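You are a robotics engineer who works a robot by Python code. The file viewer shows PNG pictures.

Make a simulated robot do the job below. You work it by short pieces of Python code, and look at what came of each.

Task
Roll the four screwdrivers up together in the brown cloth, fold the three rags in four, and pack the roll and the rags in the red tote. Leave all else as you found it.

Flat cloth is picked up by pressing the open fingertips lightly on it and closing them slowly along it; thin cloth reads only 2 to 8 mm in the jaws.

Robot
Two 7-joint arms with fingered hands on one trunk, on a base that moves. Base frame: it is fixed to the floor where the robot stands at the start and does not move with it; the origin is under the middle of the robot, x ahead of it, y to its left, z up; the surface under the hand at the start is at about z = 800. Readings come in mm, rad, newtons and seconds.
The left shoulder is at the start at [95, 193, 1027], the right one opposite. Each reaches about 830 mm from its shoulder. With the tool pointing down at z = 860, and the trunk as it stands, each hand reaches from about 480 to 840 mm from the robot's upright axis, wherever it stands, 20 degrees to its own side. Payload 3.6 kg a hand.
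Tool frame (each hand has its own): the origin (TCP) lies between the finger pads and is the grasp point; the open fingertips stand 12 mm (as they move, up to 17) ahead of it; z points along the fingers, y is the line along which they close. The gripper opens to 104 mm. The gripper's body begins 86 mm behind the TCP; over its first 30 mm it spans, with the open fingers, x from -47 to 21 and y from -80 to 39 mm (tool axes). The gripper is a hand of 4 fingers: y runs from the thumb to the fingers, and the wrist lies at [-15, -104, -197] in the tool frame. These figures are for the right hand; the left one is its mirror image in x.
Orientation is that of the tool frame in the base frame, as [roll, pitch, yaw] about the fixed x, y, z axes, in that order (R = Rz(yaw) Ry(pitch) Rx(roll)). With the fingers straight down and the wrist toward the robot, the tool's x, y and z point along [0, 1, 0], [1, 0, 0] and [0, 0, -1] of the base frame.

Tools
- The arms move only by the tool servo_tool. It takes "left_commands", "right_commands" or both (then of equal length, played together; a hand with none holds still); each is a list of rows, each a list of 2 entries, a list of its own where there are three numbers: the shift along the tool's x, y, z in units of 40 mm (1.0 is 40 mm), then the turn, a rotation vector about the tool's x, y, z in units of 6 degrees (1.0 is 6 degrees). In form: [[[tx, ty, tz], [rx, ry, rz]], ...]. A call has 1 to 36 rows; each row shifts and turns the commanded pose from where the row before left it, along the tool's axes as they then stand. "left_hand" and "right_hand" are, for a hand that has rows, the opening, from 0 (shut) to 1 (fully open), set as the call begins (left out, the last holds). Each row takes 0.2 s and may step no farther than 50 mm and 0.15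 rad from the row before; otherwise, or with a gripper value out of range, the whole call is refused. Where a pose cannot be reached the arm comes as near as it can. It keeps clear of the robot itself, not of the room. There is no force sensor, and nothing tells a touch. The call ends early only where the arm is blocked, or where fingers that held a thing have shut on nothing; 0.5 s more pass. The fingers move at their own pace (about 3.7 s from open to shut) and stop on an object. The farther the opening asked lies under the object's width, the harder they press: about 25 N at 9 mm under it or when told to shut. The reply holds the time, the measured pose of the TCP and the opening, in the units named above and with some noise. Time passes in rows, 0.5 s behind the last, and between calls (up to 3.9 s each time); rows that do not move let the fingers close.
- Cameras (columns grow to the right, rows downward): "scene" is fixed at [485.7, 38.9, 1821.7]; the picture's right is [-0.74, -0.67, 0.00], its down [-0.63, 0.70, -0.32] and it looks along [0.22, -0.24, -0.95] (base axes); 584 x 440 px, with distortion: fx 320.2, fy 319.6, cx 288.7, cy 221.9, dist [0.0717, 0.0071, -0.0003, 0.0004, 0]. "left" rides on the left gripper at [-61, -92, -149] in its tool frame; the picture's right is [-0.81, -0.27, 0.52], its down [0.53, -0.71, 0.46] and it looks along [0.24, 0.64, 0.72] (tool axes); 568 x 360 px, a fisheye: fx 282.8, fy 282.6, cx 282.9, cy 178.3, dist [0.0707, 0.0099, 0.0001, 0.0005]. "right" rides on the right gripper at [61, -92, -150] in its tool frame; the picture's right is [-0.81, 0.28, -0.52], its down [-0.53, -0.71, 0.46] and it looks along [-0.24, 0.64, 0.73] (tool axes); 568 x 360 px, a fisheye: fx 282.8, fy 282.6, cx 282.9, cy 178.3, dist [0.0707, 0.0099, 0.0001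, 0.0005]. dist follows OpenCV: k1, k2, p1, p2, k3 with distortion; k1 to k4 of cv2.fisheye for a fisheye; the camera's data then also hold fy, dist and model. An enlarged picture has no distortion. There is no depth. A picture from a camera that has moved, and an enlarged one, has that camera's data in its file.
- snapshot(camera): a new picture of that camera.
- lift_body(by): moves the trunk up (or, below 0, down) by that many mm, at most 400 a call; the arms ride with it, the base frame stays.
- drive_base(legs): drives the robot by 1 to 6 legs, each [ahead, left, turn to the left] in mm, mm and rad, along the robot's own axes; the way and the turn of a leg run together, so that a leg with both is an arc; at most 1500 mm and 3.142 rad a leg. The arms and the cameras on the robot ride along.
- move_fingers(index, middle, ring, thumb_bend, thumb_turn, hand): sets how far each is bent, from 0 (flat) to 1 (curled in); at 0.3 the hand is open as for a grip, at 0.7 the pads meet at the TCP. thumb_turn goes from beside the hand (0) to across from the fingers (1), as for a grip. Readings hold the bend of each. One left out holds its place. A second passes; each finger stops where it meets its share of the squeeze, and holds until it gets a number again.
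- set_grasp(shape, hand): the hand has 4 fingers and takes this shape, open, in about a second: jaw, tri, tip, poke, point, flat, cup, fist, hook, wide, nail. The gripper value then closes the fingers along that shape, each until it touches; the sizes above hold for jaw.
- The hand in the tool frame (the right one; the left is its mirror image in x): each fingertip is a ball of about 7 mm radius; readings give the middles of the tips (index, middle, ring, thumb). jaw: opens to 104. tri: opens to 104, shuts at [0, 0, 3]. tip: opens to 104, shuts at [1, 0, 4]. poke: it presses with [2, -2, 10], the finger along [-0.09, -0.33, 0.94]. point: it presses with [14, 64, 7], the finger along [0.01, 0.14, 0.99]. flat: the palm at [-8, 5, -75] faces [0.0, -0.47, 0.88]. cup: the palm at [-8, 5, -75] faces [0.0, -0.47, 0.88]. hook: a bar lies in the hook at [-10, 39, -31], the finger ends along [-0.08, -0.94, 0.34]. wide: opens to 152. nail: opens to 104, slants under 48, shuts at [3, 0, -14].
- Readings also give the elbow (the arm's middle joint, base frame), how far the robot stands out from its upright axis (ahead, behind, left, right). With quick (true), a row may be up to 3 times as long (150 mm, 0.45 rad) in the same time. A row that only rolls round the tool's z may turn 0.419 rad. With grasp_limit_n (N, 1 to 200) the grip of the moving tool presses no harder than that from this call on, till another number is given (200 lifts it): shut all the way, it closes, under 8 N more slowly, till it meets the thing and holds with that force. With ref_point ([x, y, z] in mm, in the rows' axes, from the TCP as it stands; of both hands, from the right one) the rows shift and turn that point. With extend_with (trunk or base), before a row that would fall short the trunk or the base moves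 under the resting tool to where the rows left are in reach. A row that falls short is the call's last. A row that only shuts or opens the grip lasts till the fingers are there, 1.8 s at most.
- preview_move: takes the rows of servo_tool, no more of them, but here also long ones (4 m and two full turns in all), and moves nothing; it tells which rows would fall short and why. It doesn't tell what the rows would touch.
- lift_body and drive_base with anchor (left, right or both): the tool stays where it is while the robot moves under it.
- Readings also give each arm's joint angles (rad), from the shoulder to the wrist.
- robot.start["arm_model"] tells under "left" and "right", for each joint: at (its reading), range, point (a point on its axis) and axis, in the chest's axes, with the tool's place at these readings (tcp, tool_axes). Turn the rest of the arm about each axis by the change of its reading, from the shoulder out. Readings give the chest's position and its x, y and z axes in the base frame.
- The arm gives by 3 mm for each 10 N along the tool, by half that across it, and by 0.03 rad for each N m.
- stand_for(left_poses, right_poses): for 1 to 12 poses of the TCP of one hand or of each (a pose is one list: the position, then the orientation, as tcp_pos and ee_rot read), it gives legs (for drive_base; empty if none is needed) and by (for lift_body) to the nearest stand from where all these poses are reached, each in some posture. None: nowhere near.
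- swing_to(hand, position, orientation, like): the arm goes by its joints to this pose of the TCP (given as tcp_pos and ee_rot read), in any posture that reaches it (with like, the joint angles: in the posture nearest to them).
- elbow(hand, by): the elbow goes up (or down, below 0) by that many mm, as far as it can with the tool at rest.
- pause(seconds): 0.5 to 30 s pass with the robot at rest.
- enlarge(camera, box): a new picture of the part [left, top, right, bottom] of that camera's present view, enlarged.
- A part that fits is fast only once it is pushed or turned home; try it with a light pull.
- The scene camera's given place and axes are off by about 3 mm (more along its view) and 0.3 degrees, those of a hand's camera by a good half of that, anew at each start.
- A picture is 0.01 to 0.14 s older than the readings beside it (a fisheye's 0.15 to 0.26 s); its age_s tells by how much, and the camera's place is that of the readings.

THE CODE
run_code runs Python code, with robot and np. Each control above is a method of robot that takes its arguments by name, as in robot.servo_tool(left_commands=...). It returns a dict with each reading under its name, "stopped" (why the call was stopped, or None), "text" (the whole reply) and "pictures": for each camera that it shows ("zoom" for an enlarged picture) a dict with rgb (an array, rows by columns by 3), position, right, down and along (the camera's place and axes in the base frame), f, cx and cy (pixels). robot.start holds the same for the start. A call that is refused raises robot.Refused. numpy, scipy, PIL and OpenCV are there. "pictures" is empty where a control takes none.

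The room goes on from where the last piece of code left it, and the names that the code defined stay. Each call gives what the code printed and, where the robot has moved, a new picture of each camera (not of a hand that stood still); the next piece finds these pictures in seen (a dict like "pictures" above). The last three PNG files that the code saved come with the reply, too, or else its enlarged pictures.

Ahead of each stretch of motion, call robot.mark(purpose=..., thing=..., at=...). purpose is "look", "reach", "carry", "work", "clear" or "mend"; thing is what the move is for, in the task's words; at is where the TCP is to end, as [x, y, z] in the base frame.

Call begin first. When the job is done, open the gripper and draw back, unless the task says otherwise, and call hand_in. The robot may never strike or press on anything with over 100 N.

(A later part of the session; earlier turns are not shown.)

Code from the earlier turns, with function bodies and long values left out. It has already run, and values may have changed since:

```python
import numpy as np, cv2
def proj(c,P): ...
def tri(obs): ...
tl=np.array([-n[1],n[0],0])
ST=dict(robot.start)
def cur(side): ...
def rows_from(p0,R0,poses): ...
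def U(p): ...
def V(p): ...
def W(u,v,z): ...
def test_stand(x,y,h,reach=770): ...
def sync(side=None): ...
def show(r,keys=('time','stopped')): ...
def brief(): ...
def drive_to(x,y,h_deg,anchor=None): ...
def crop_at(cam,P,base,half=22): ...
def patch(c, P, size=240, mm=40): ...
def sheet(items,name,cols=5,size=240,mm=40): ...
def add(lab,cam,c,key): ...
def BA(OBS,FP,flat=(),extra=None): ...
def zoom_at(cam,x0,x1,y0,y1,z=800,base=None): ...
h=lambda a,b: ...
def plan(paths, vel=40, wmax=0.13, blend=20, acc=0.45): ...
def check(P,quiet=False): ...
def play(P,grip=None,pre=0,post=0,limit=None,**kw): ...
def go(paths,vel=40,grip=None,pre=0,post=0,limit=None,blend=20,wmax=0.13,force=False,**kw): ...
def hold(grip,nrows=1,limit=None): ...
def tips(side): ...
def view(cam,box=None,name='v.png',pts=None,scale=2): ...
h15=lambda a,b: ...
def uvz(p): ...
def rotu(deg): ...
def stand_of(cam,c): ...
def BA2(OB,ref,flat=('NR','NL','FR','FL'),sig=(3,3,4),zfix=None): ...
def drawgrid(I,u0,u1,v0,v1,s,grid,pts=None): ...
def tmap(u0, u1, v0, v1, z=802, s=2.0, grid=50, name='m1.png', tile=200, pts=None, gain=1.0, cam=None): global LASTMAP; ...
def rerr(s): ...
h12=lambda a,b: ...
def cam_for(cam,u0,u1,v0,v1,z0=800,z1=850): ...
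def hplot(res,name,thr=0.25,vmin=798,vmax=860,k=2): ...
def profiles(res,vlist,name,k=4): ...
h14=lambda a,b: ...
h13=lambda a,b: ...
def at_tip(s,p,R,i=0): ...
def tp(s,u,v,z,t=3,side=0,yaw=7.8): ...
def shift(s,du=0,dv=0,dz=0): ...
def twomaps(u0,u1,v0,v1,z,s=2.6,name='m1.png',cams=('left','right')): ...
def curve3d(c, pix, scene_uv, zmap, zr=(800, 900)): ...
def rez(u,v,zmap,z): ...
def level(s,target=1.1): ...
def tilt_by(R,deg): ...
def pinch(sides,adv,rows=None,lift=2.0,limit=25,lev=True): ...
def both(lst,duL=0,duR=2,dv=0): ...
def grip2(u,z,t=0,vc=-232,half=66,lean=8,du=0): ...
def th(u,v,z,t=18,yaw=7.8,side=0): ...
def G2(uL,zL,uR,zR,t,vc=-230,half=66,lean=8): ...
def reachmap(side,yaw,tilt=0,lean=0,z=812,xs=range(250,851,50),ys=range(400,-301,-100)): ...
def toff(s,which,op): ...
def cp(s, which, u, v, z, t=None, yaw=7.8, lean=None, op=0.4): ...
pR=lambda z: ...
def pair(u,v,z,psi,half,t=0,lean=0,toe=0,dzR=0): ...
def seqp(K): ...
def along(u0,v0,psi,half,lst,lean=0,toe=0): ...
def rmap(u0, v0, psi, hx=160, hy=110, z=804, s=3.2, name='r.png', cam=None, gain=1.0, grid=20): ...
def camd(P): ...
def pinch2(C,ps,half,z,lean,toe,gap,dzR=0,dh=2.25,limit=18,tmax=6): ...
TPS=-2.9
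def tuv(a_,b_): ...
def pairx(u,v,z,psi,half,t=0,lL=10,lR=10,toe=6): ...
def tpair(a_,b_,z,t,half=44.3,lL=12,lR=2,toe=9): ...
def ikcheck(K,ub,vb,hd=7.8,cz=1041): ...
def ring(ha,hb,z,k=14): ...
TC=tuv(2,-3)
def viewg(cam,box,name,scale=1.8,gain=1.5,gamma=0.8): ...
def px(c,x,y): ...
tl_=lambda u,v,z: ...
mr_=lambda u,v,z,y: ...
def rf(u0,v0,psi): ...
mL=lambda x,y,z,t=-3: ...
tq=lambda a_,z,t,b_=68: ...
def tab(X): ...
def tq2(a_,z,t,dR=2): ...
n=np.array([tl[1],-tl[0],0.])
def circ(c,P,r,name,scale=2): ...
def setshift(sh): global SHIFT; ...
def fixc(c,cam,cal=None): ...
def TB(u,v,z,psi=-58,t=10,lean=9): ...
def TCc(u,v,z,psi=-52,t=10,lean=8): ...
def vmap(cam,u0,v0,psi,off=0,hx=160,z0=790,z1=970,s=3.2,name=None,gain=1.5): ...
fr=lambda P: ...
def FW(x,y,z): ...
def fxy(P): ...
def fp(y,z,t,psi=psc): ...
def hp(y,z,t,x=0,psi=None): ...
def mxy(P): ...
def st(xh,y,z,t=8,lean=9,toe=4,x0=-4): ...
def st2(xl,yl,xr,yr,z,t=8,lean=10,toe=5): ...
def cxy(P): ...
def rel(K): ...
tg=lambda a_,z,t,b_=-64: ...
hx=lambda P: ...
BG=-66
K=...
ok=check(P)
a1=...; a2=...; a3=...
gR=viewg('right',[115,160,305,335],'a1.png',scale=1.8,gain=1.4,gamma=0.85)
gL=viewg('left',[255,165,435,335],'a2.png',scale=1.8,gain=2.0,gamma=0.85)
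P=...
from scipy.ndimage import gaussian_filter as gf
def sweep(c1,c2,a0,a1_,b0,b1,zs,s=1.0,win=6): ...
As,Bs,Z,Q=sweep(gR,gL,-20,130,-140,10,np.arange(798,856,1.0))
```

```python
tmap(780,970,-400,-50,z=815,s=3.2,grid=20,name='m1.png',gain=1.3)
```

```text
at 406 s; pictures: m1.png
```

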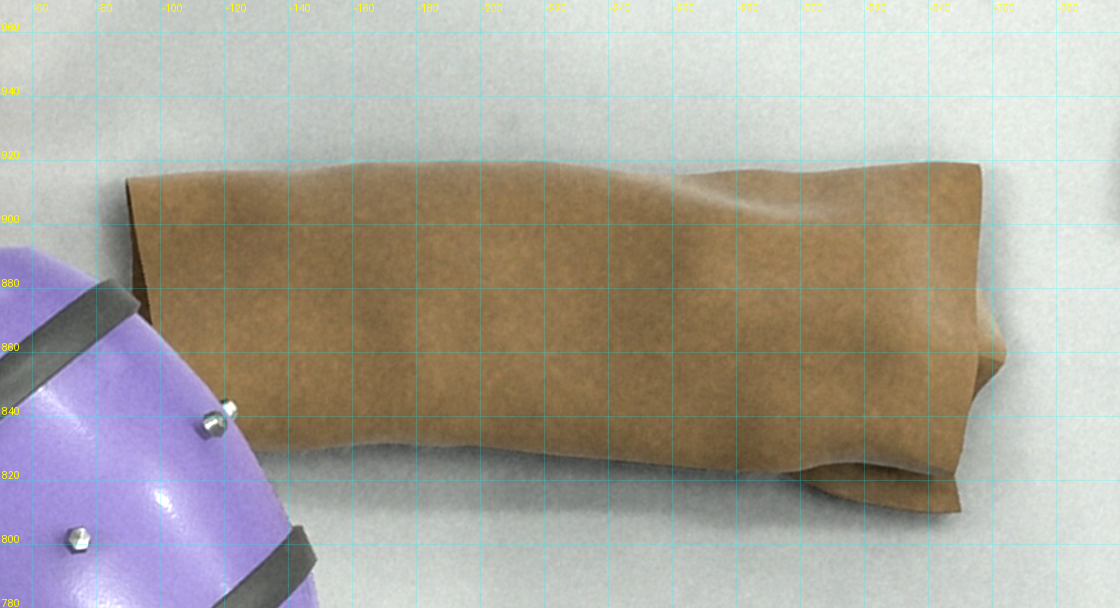

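```python
robot.mark(purpose='reach',thing='the roll',at=[float(x) for x in W(871,-296,812)])
p=W(148,-228,0); r=drive_to(p[0],p[1],7.8); brief()
bx,by,bh=ST['robot x, y, heading']; print(uvz(np.array([bx,by,0])),np.degrees(bh))
cR=view('right',name=None); cL=view('left',name=None)
tmap(780,970,-400,-50,z=815,s=3.0,grid=20,name='m1.png',gain=1.3,cam=cR)
tmap(780,970,-400,-50,z=815,s=3.0,grid=20,name='m2.png',gain=1.8,cam=cL)
tmap(750,1090,-10,370,z=810,s=2.6,grid=50,name='m3.png',gain=1.2)
```

```text
leg [[ 1.01000e+00 -3.36552e+02  4.30000e-02]]
stopped: None wall 2.7
left p [920.2 -26.4 941.9] uv 908.1 -151.0 err [0. 0. 0.] rot 0.0 gap 30.4 q [2.478, 0.426, -1.827, 1.028, 1.721, -0.759, 0.567] el [519.0, 141.0, 1100.0]
right p [ 930.5 -105.1  942.1] uv 907.6 -230.4 err [0. 0. 0.] rot 0.0 gap 31.3 q [2.274, 0.218, -1.354, 0.955, 1.143, -1.066, 0.696] el [612.0, -380.0, 1055.0]
t 409.6 base [180.8, -201.8, 0.133] chest [258.3, -193.1, 1040.1]
[ 151.7 -224.5    0. ] 7.62033867523995
at 410 s; pictures: scene, right, left, m1.png, m2.png, m3.png
```

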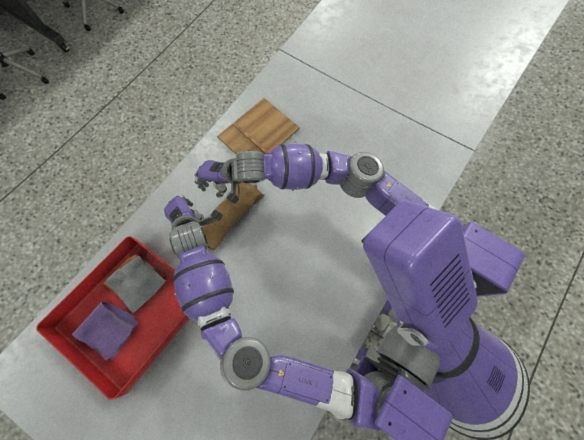

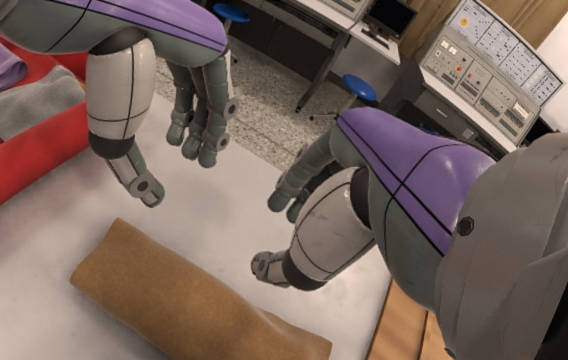

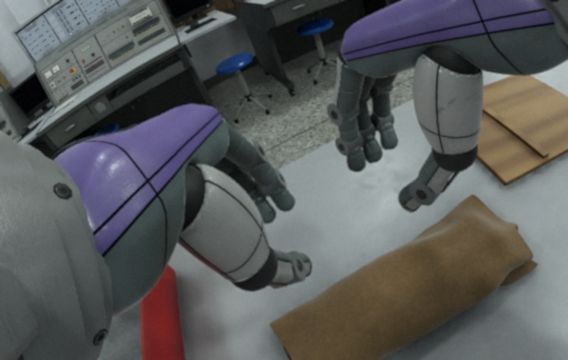

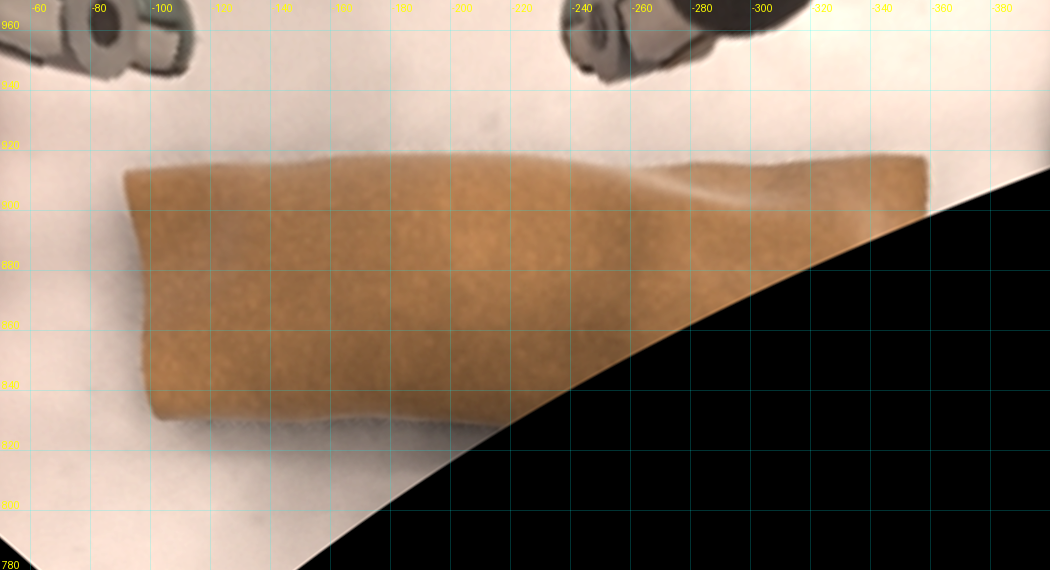

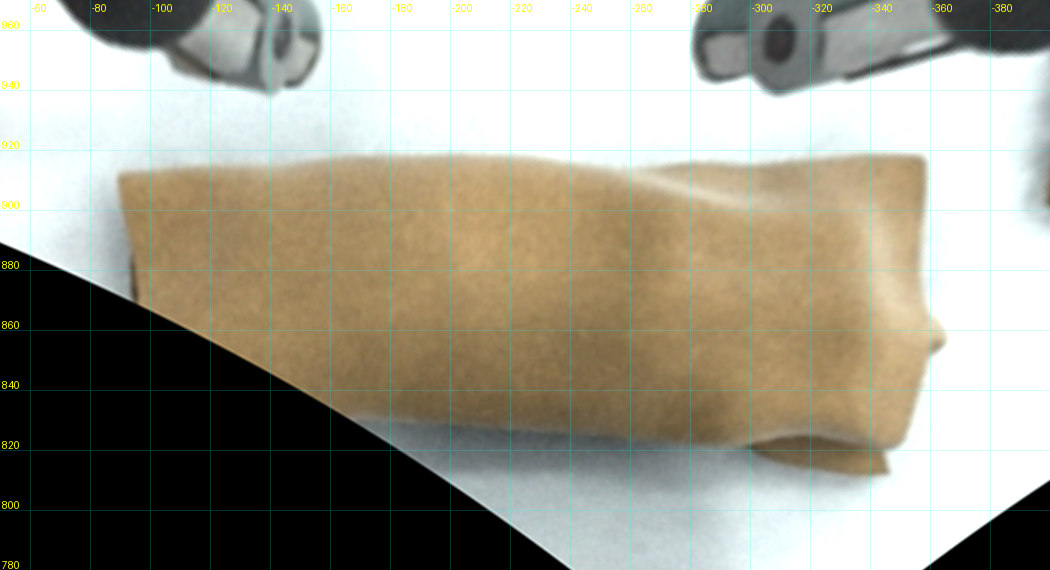

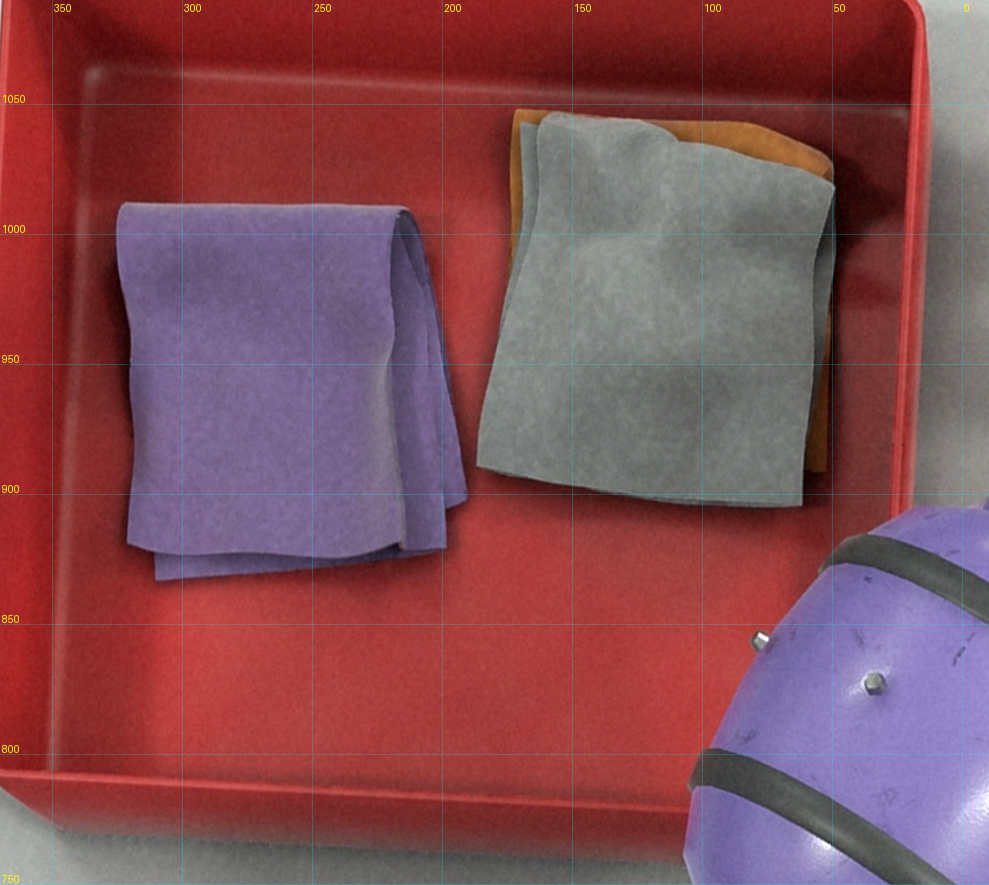

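```python
gR=viewg('right',[55,200,345,360],'a1.png',scale=1.6,gain=1.4,gamma=0.85); gL=viewg('left',[260,180,550,360],'a2.png',scale=1.6,gain=2.0,gamma=0.85)
def sweepuv(cs,u0,u1,v0,v1,zs,s=1.0,win=5):
    Us=np.arange(u1,u0,-1/s); Vs=np.arange(v1,v0,-1/s); Vv,Uu=np.meshgrid(Vs,Us); S=[]
    g=[c['rgb'].astype(np.float32).mean(2) for c in cs]
    for z in zs:
        Pw=Uu[...,None]*n+Vv[...,None]*tl+np.array([0,0,z]); im=[]
        for c,G in zip(cs,g):
            uv=proj(c,Pw).astype(np.float32); I=cv2.remap(G,uv[...,0],uv[...,1],cv2.INTER_LINEAR); I=gf(I,0.8*s)-gf(I,3*s); im.append(I)
        S.append(gf(im[0]*im[1],win*s)/np.sqrt(gf(im[0]**2,win*s)*gf(im[1]**2,win*s)+1e-6))
    S=np.array(S); return Us,Vs,np.array(zs)[S.argmax(0)],S.max(0)
Us,Vs,Z,Q=sweepuv((gR,gL),815,925,-365,-85,np.arange(798,865,1.0))
print('v:   ',' '.join(f'{Vs[j]:5.0f}' for j in range(15,280,15)))
for i in range(10,110,10): print(f'{Us[i]:5.0f}',' '.join(f'{Z[i,j]:5.0f}' if Q[i,j]>0.4 else '    .' for j in range(15,280,15)))
gS=viewg('scene',[185,205,240,260],'a3.png',scale=2,gain=1.7,gamma=0.8)
```

```text
v:     -100  -115  -130  -145  -160  -175  -190  -205  -220  -235  -250  -265  -280  -295  -310  -325  -340  -355
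  915   806   828   836   825   820   838   832   826   804   803   800   802   802   798   813   811   814   810
  905   804   841   844   835   826   844   847   845   817   815   815   810   807   830   822   817   814   810
  895   802   843   858   853   845   859   860   862   846   815   818   819   861   839   819   818   814   810
  885   798   862   864   864   863   864   864   864   862   814   819   822   822   821   820   821   815   810
  875   799   810   815   818   821   821   821   817   817   816   819   822   824   821   821   821   817   811
  865   798   812   818   819   818   824   821   819   818   816   818   822   824   821   823   822   818   813
  855   798   811   817   816   818   822   819   819   818   817   818   822   821   818   820   823   818   815
  845   798   810   811   815   815   820   817   819   818   817   817   818   815   818   818   819   818   815
  835   801   810   837   813   858   822   809   814   815   817   817   814   812   818   818   818   815   813
  825   801   803   851   863   846   848   809   798   856   801   849   841   809   798   819   804   798   798
at 410 s; pictures: a1.png, a2.png, a3.png
```

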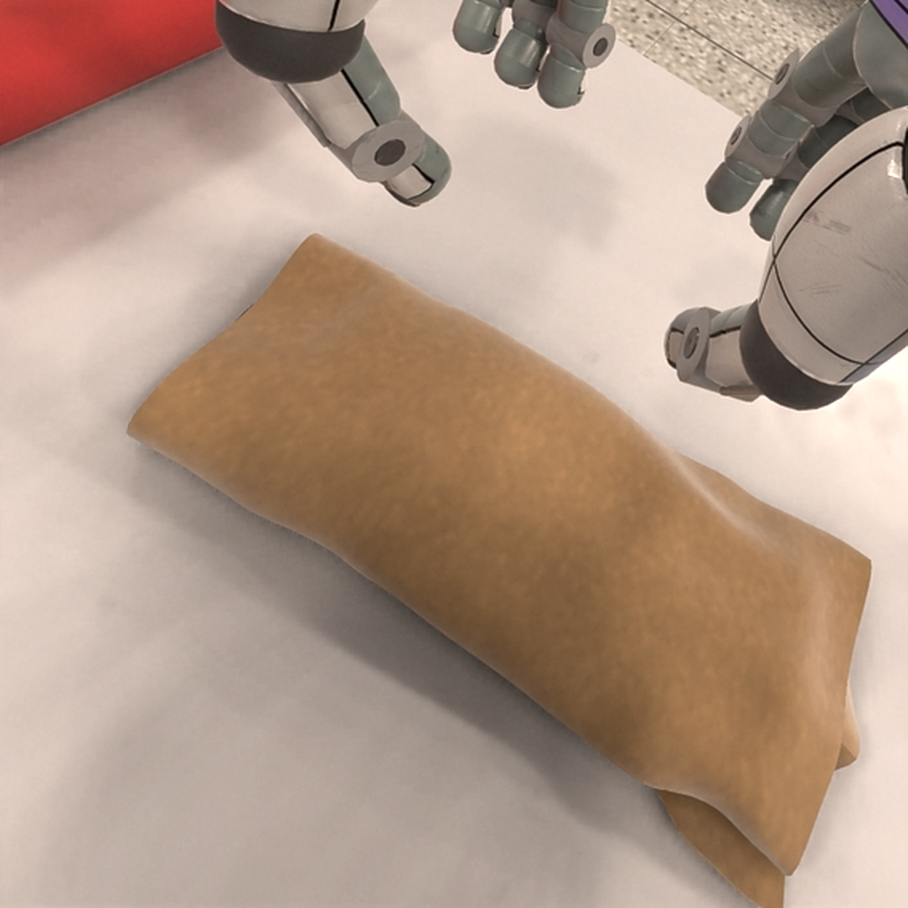

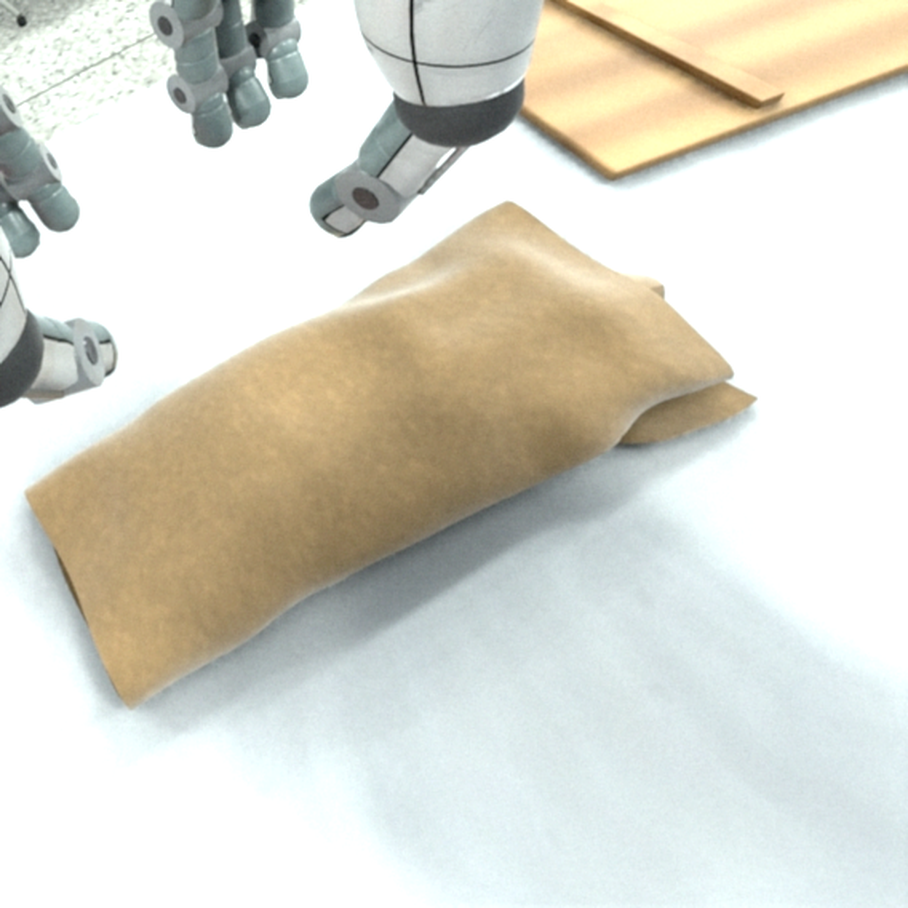

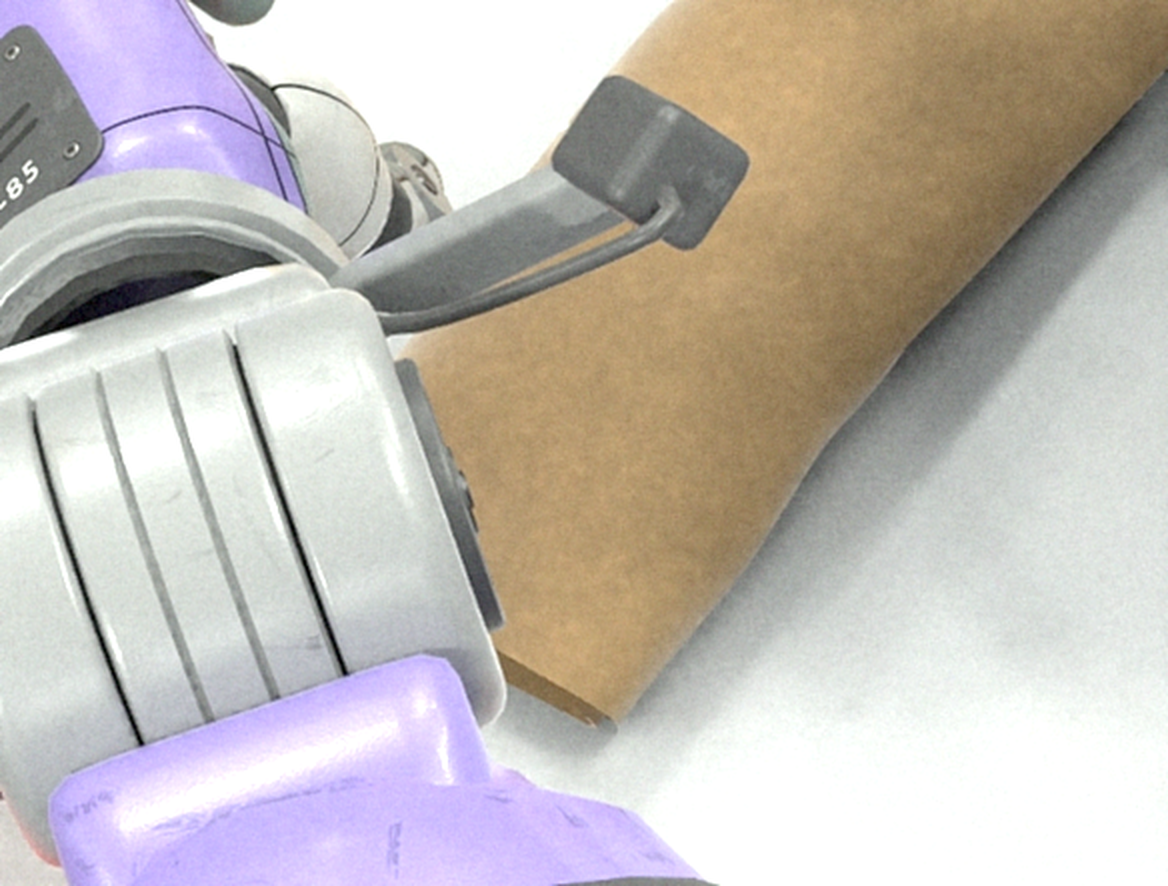

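```python
GR=lambda z,t=1.1,du=0:G2(874.5+du,z,868.5+du,z,t,vc=-230,half=66,lean=8)
K=[GR(885,2.5,2),GR(850),GR(811.6)]
P=plan(seqp(K),[11,10,10],blend=16); ok=check(P); print(camd(P),[round(p[2]) for p,R in P['right']])
if ok:
    r=play(P,grip={'left':1.0,'right':1.0})
    for s in('left','right'): print(s,[uvz(t_).tolist() for t_ in tips(s)],rerr(s),ST[s+'_finger_gap'],'lev',level(s))
    a1=view('right',name='a1.png'); a2=view('left',name='a2.png')
```

```text
17 rows: every row is in reach
[57, 56, 56, 55, 55, 54, 54, 53, 53, 53, 53, 53, 53, 53, 53, 53, 53] [937, 931, 924, 918, 912, 905, 899, 893, 885, 876, 867, 858, 848, 839, 829, 820, 812]
left [[933.5, -169.4, 810.5], [934.0, -153.2, 809.0], [933.3, -136.2, 808.7], [816.0, -163.5, 809.1]] ([-0.17, -0.2, 0.12], [-0.1, 0.5, 0.5]) 102.9 lev -0.4920064771202901
right [[926.5, -289.8, 810.7], [927.2, -306.3, 808.6], [928.0, -322.9, 808.8], [808.7, -296.0, 808.6]] ([-0.18, -0.09, -0.02], [-0.1, -0.0, 0.1]) 95.7 lev -0.4944592195899887
at 415 s; pictures: scene, right, left, a1.png, a2.png
```

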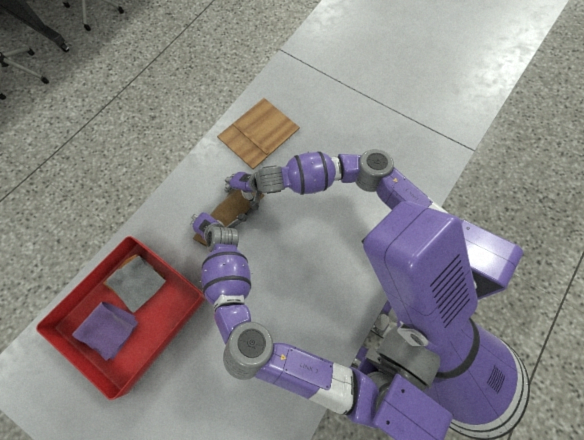

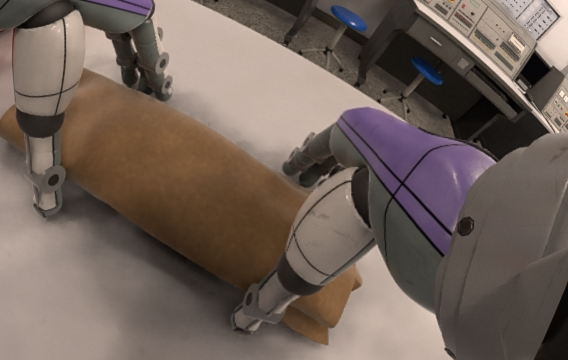

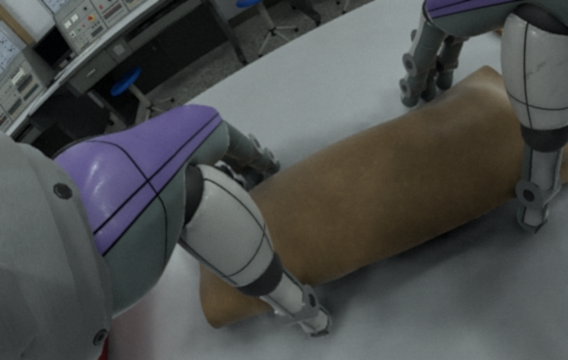

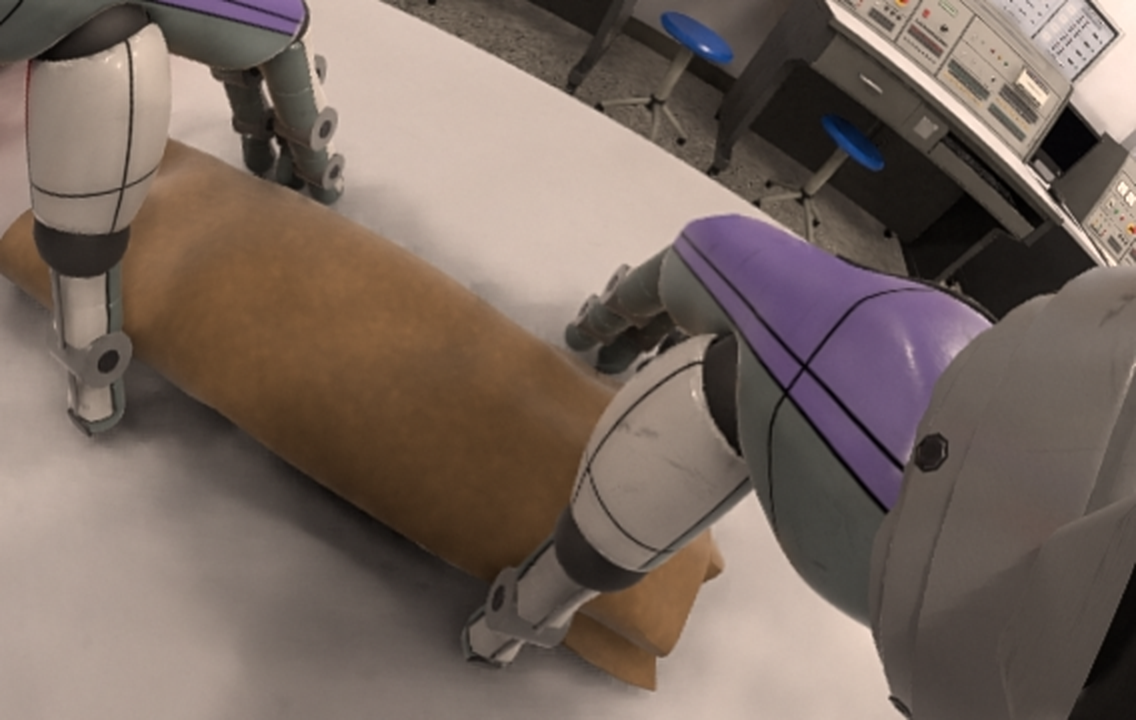

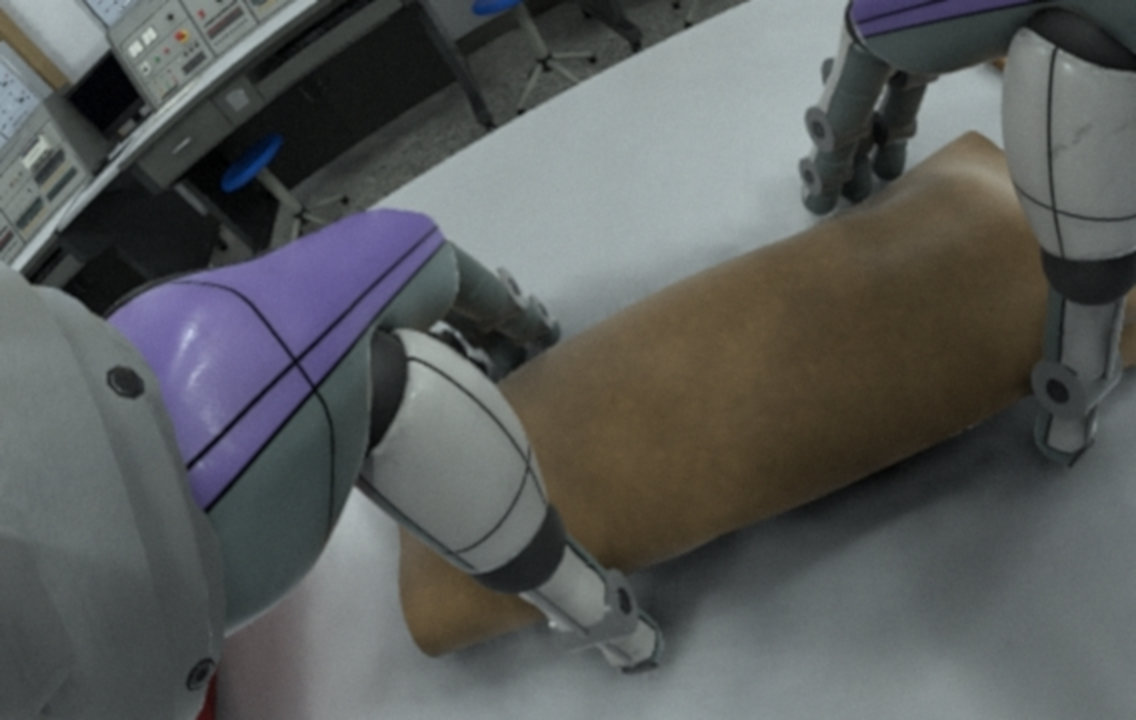

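```python
zs=[811.4]*4+[811.6]*8+[812.5,814,816,819,823,828,834]
ts=[1.1,1.1,1.2,1.3,1.4,1.5,1.6,1.7,1.8,1.9,2,2]+[2]*7
K=[GR(z,t) for z,t in zip(zs,ts)]
robot.mark(purpose='carry',thing='the roll',at=[float(x) for x in W(*tuv(-92,-66),826)])
r=play(seqp(K),grip={'left':0,'right':0},limit=18)
for s in('left','right'): print(s,ST[s+'_finger_gap'],ST[s+'_fingertips'],ST[s+'_bend'],rerr(s))
if not r['stopped']:
    r=play(seqp([GR(z,2) for z in (841,849,858,867,874)]),limit=11)
    for s in('left','right'): print(s,ST[s+'_finger_gap'],ST[s+'_fingertips'],ST[s+'_bend'],rerr(s))
a1=view('right',name='a1.png'); a2=view('left',name='a2.png'); a3=view('scene',[165,155,285,265],name='a3.png')
```

```text
left 3.5 [[-5.6, 6.4, 5.3], [10.2, -1.5, 3.6], [26.7, 0.0, -0.6], [0.9, -25.5, 2.6]] [0.67, 0.72, 0.72, 0.58, 1.0] ([0.06, 0.04, -0.22], [0.1, 0.8, -0.5])
right 3.2 [[8.3, 5.3, 4.5], [-10.0, -1.8, 4.9], [-27.3, 6.9, -0.8], [-1.1, -24.1, 3.1]] [0.67, 0.72, 0.71, 0.58, 1.0] ([-0.11, -0.1, 0.21], [0.6, -0.4, -0.4])
left 3.2 [[-7.0, 3.9, 4.0], [11.0, -1.7, 4.9], [26.7, 0.0, -0.6], [1.6, -29.7, 4.1]] [0.68, 0.72, 0.72, 0.58, 1.0] ([0.08, 0.03, -0.11], [0.1, 0.2, -0.6])
right 3.8 [[5.4, 4.0, 4.9], [-11.3, -0.9, 3.7], [-27.3, 6.9, -0.8], [-0.9, -25.7, 2.6]] [0.68, 0.72, 0.7, 0.58, 1.0] ([-0.08, -0.09, -0.01], [0.6, -0.0, -0.7])
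at 427 s; pictures: scene, right, left, a1.png, a2.png, a3.png
```

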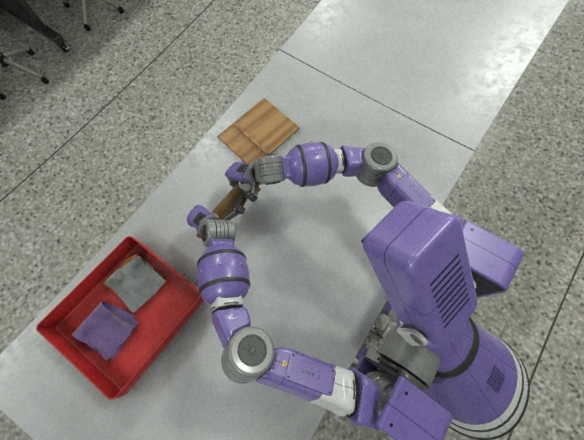

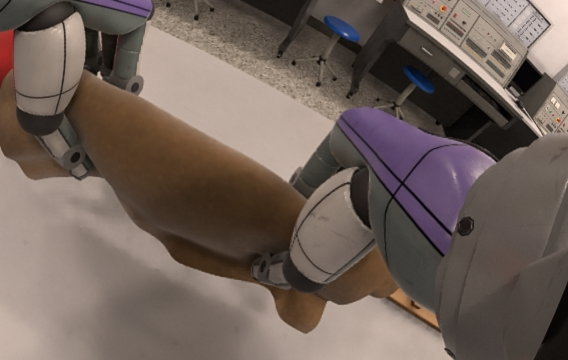

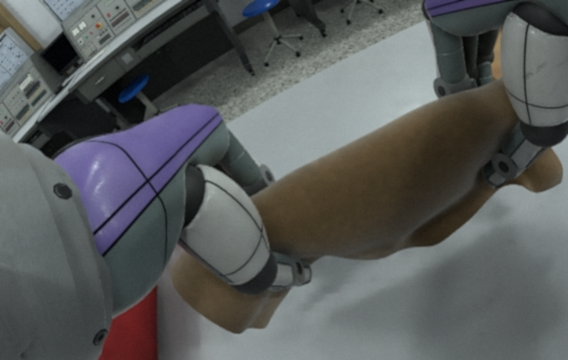

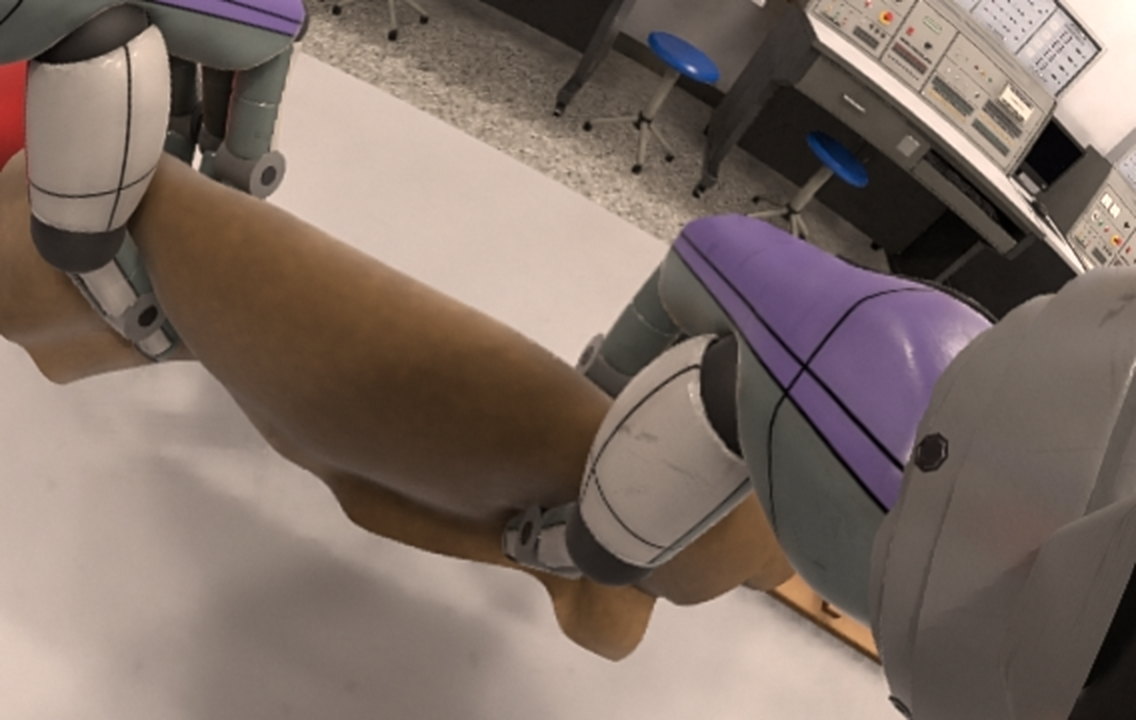

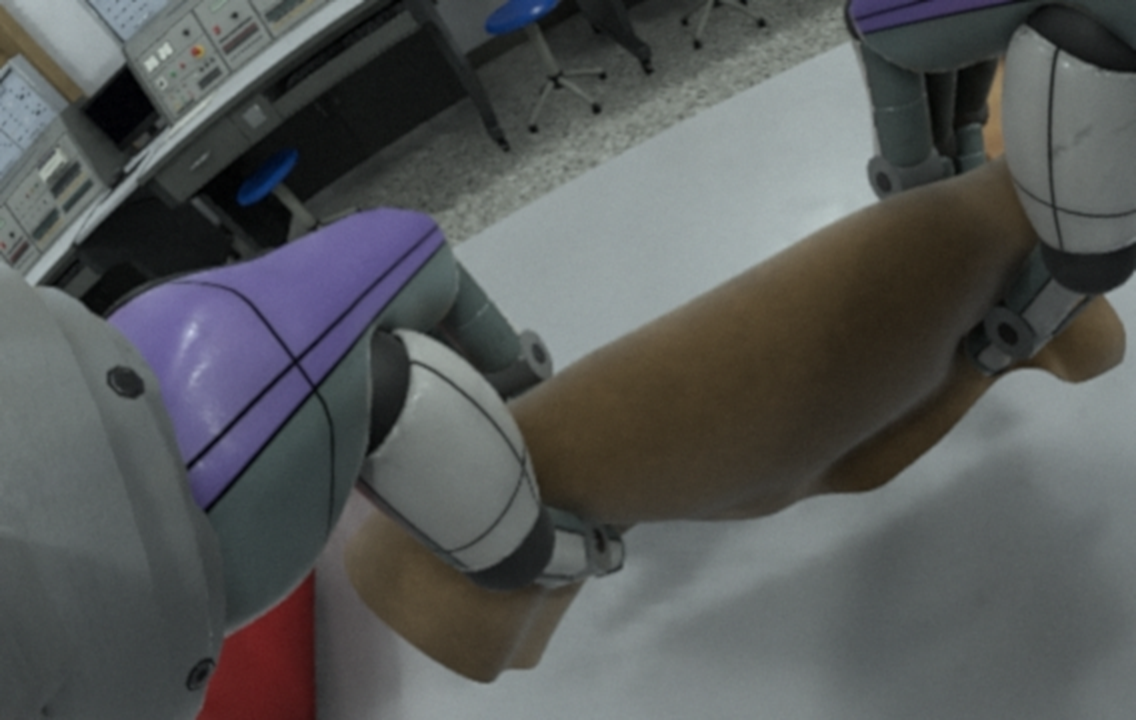

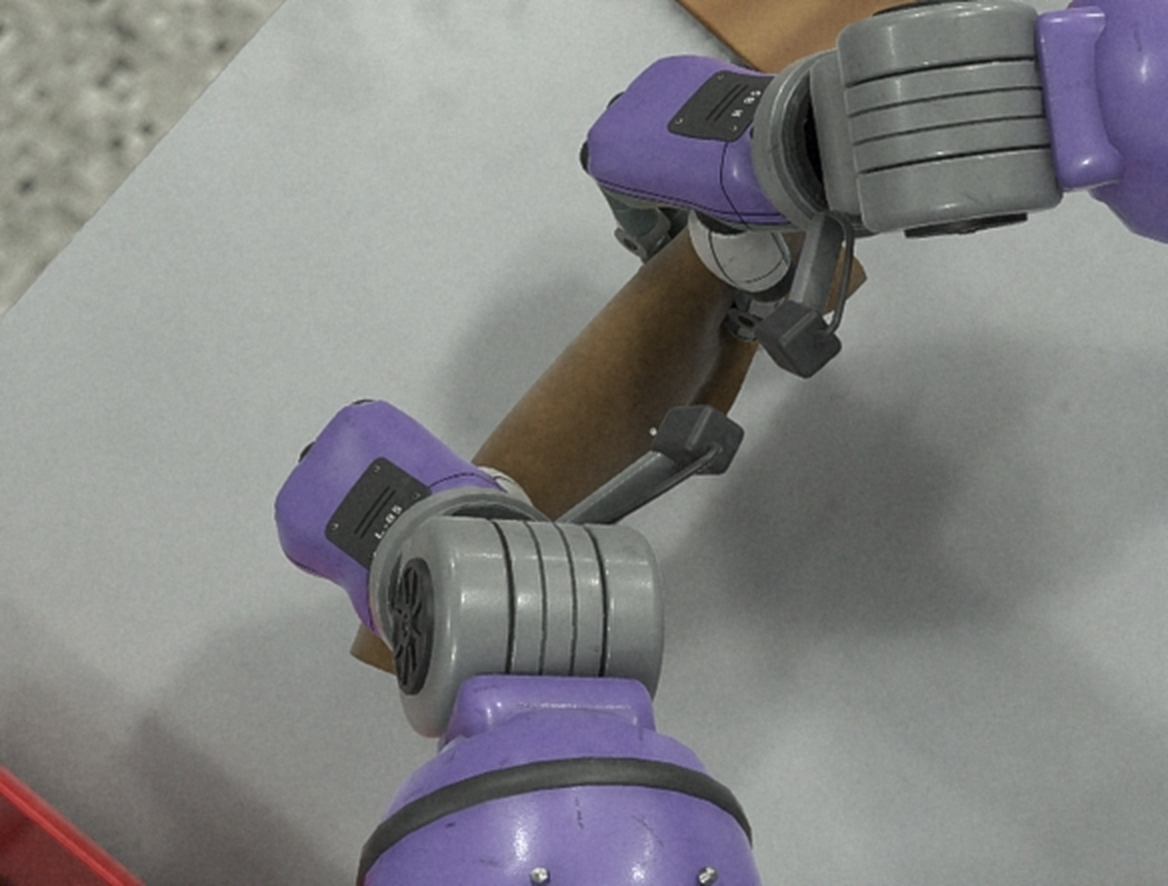

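```python
pl,pr=cur('left')[0],cur('right')[0]; cc=(pl+pr)/2; ex=(pl-pr)/np.linalg.norm(pl-pr); ey=np.cross(ex,[0,0,1])
hx=lambda P:np.array([(P-cc)@ex,(P-cc)@ey,P[2]-cc[2]]).round(1)
for nm,o in {'tail R corner':[(a1,h(622,659)),(a2,h(1078,381))],'tail R corner2':[(a1,h(622,659)),(a3,h(866,280))],'left end low':[(a1,h(60,383)),(a2,h(530,669))],'left end':[(a1,h(22,346)),(a2,h(488,682))],'mid bulge':[(a1,h(352,521)),(a2,h(868,491))],'mid':[(a1,h(275,448)),(a2,h(755,517))]}.items():
    P,res=tri(o); print(nm,hx(P),res)
gR=viewg('right',[130,200,400,345],'a1.png',scale=2,gain=1.9,gamma=0.75); gL=viewg('left',[160,220,440,355],'a2.png',scale=2,gain=2.4,gamma=0.75)
```

```text
tail R corner [-178.    -4.6 -143.7] [1.5, 1.5]
tail R corner2 [-117.2  -44.5  -20.8] [2.2, 2.2]
left end low [141.4 -36.6 -95.1] [0.4, 0.4]
left end [146.  -43.5 -62.2] [0.8, 0.8]
mid bulge [-16.2 -37.9 -30.3] [0.6, 0.6]
mid [ 20.6 -27.6 -35. ] [0.6, 0.6]
at 428 s; pictures: a1.png, a2.png
```

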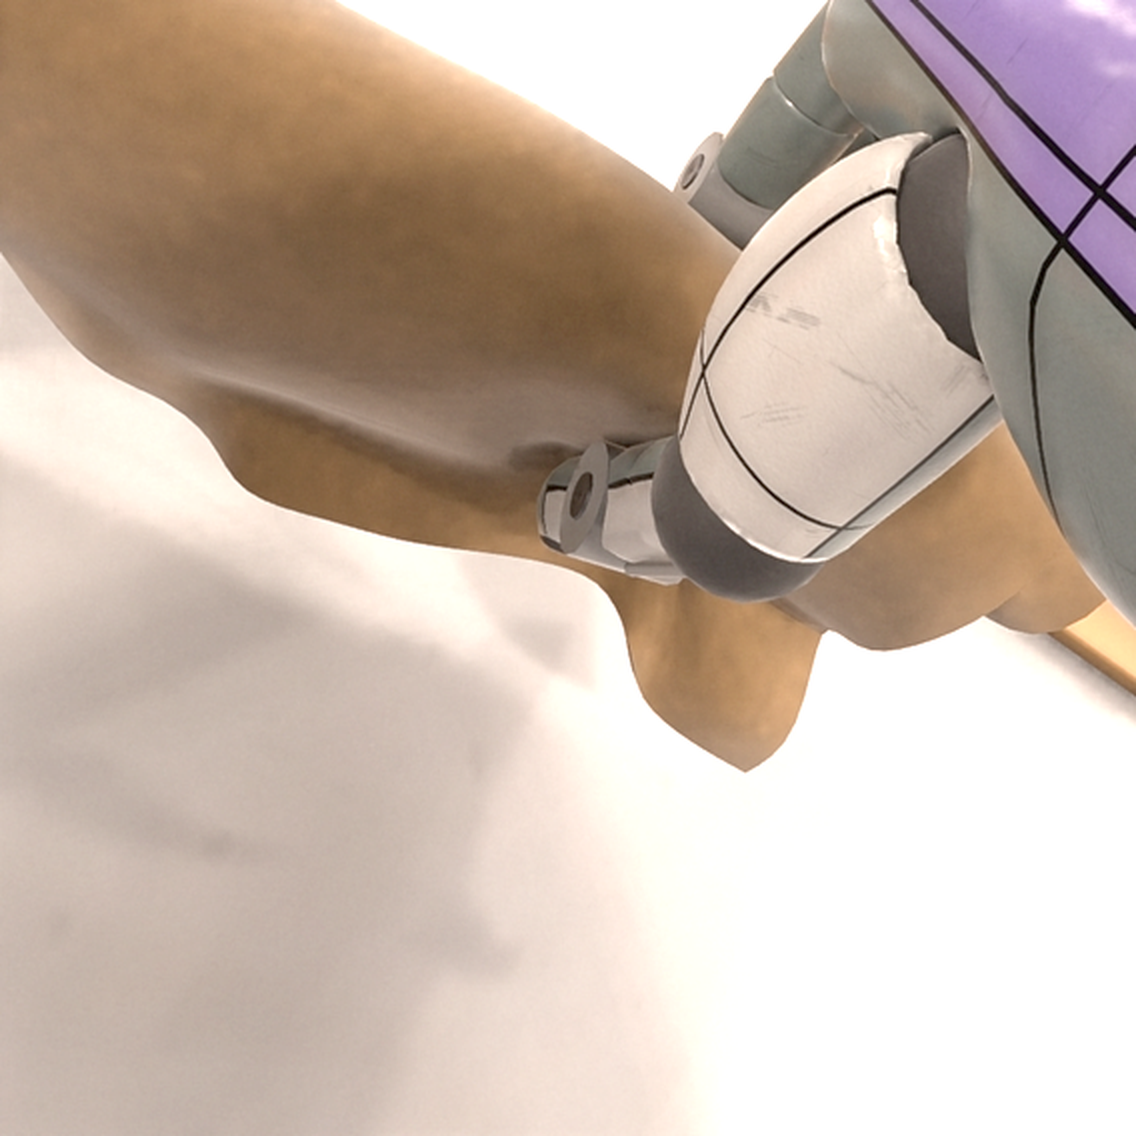

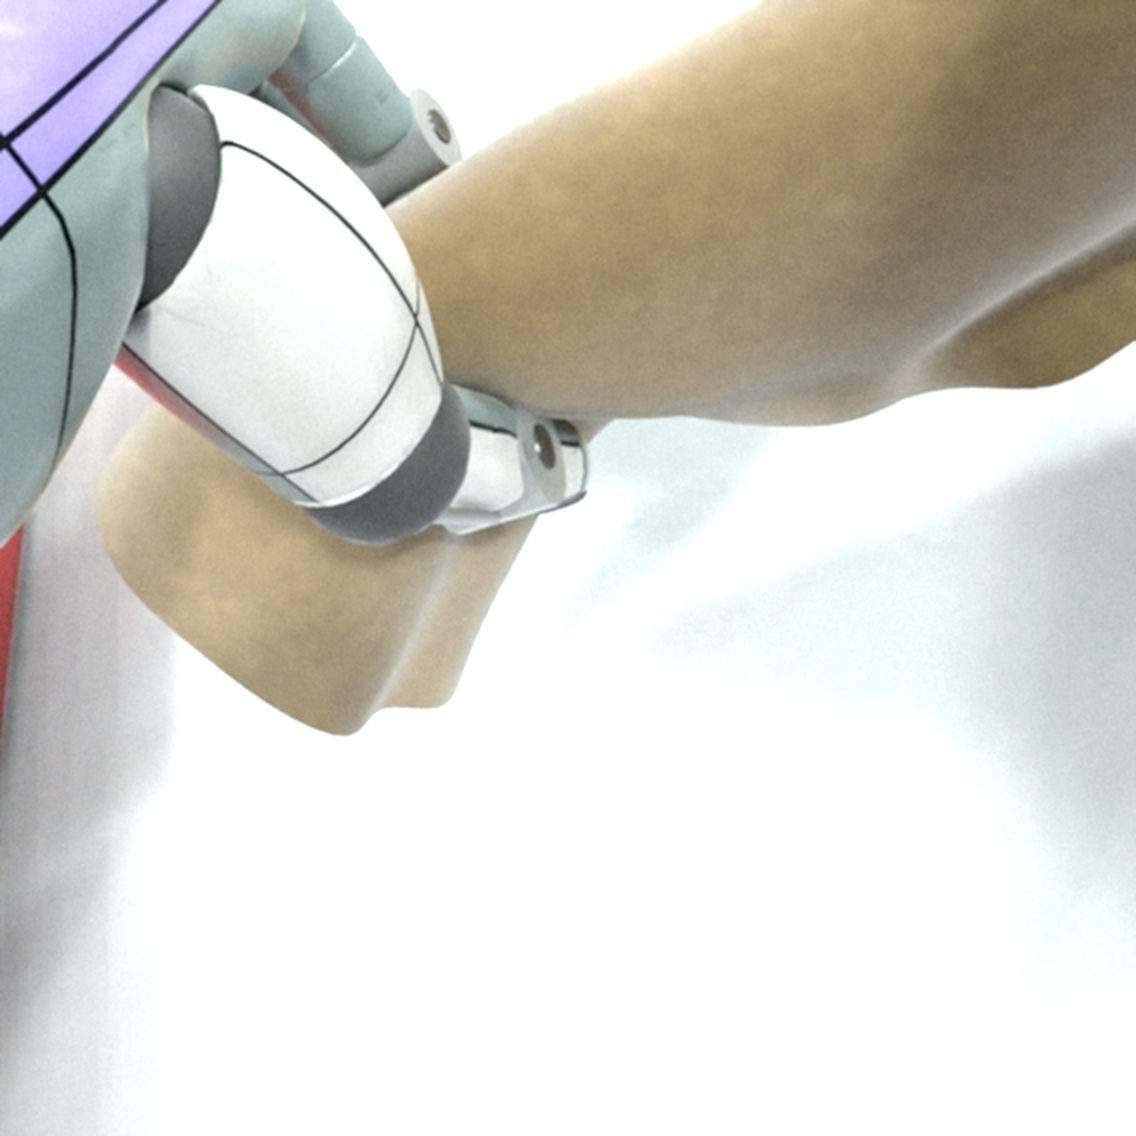

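```python
def GT(u,v,z,t): return G2(u+3,z,u-3,z,t,vc=v,half=66,lean=8)
K=[GT(878,-228,925,2),GT(888,-225,982,2)]
r=go(seqp(K),[18,22],blend=20)
for s in('left','right'): print(s,ST[s+'_finger_gap'],ST[s+'_fingertips'],rerr(s))
a1=view('right',name='a1.png'); a2=view('left',name='a2.png'); a3=viewg('scene',[150,150,270,260],'a3.png',scale=2,gain=1.4,gamma=0.85)
```

```text
7 rows: every row is in reach
left 2.0 [[-9.3, 4.9, 5.0], [11.0, -1.7, 4.9], [26.7, 0.0, -0.6], [1.0, -26.3, 2.4]] ([0.06, -0.08, -0.23], [0.6, 0.2, -0.7])
right 3.8 [[5.4, 4.0, 4.9], [-11.3, -0.9, 3.7], [-27.3, 6.9, -0.8], [-0.9, -25.7, 2.6]] ([-0.02, -0.09, -0.01], [0.1, -0.4, 0.0])
at 430 s; pictures: scene, right, left, a1.png, a2.png, a3.png
```

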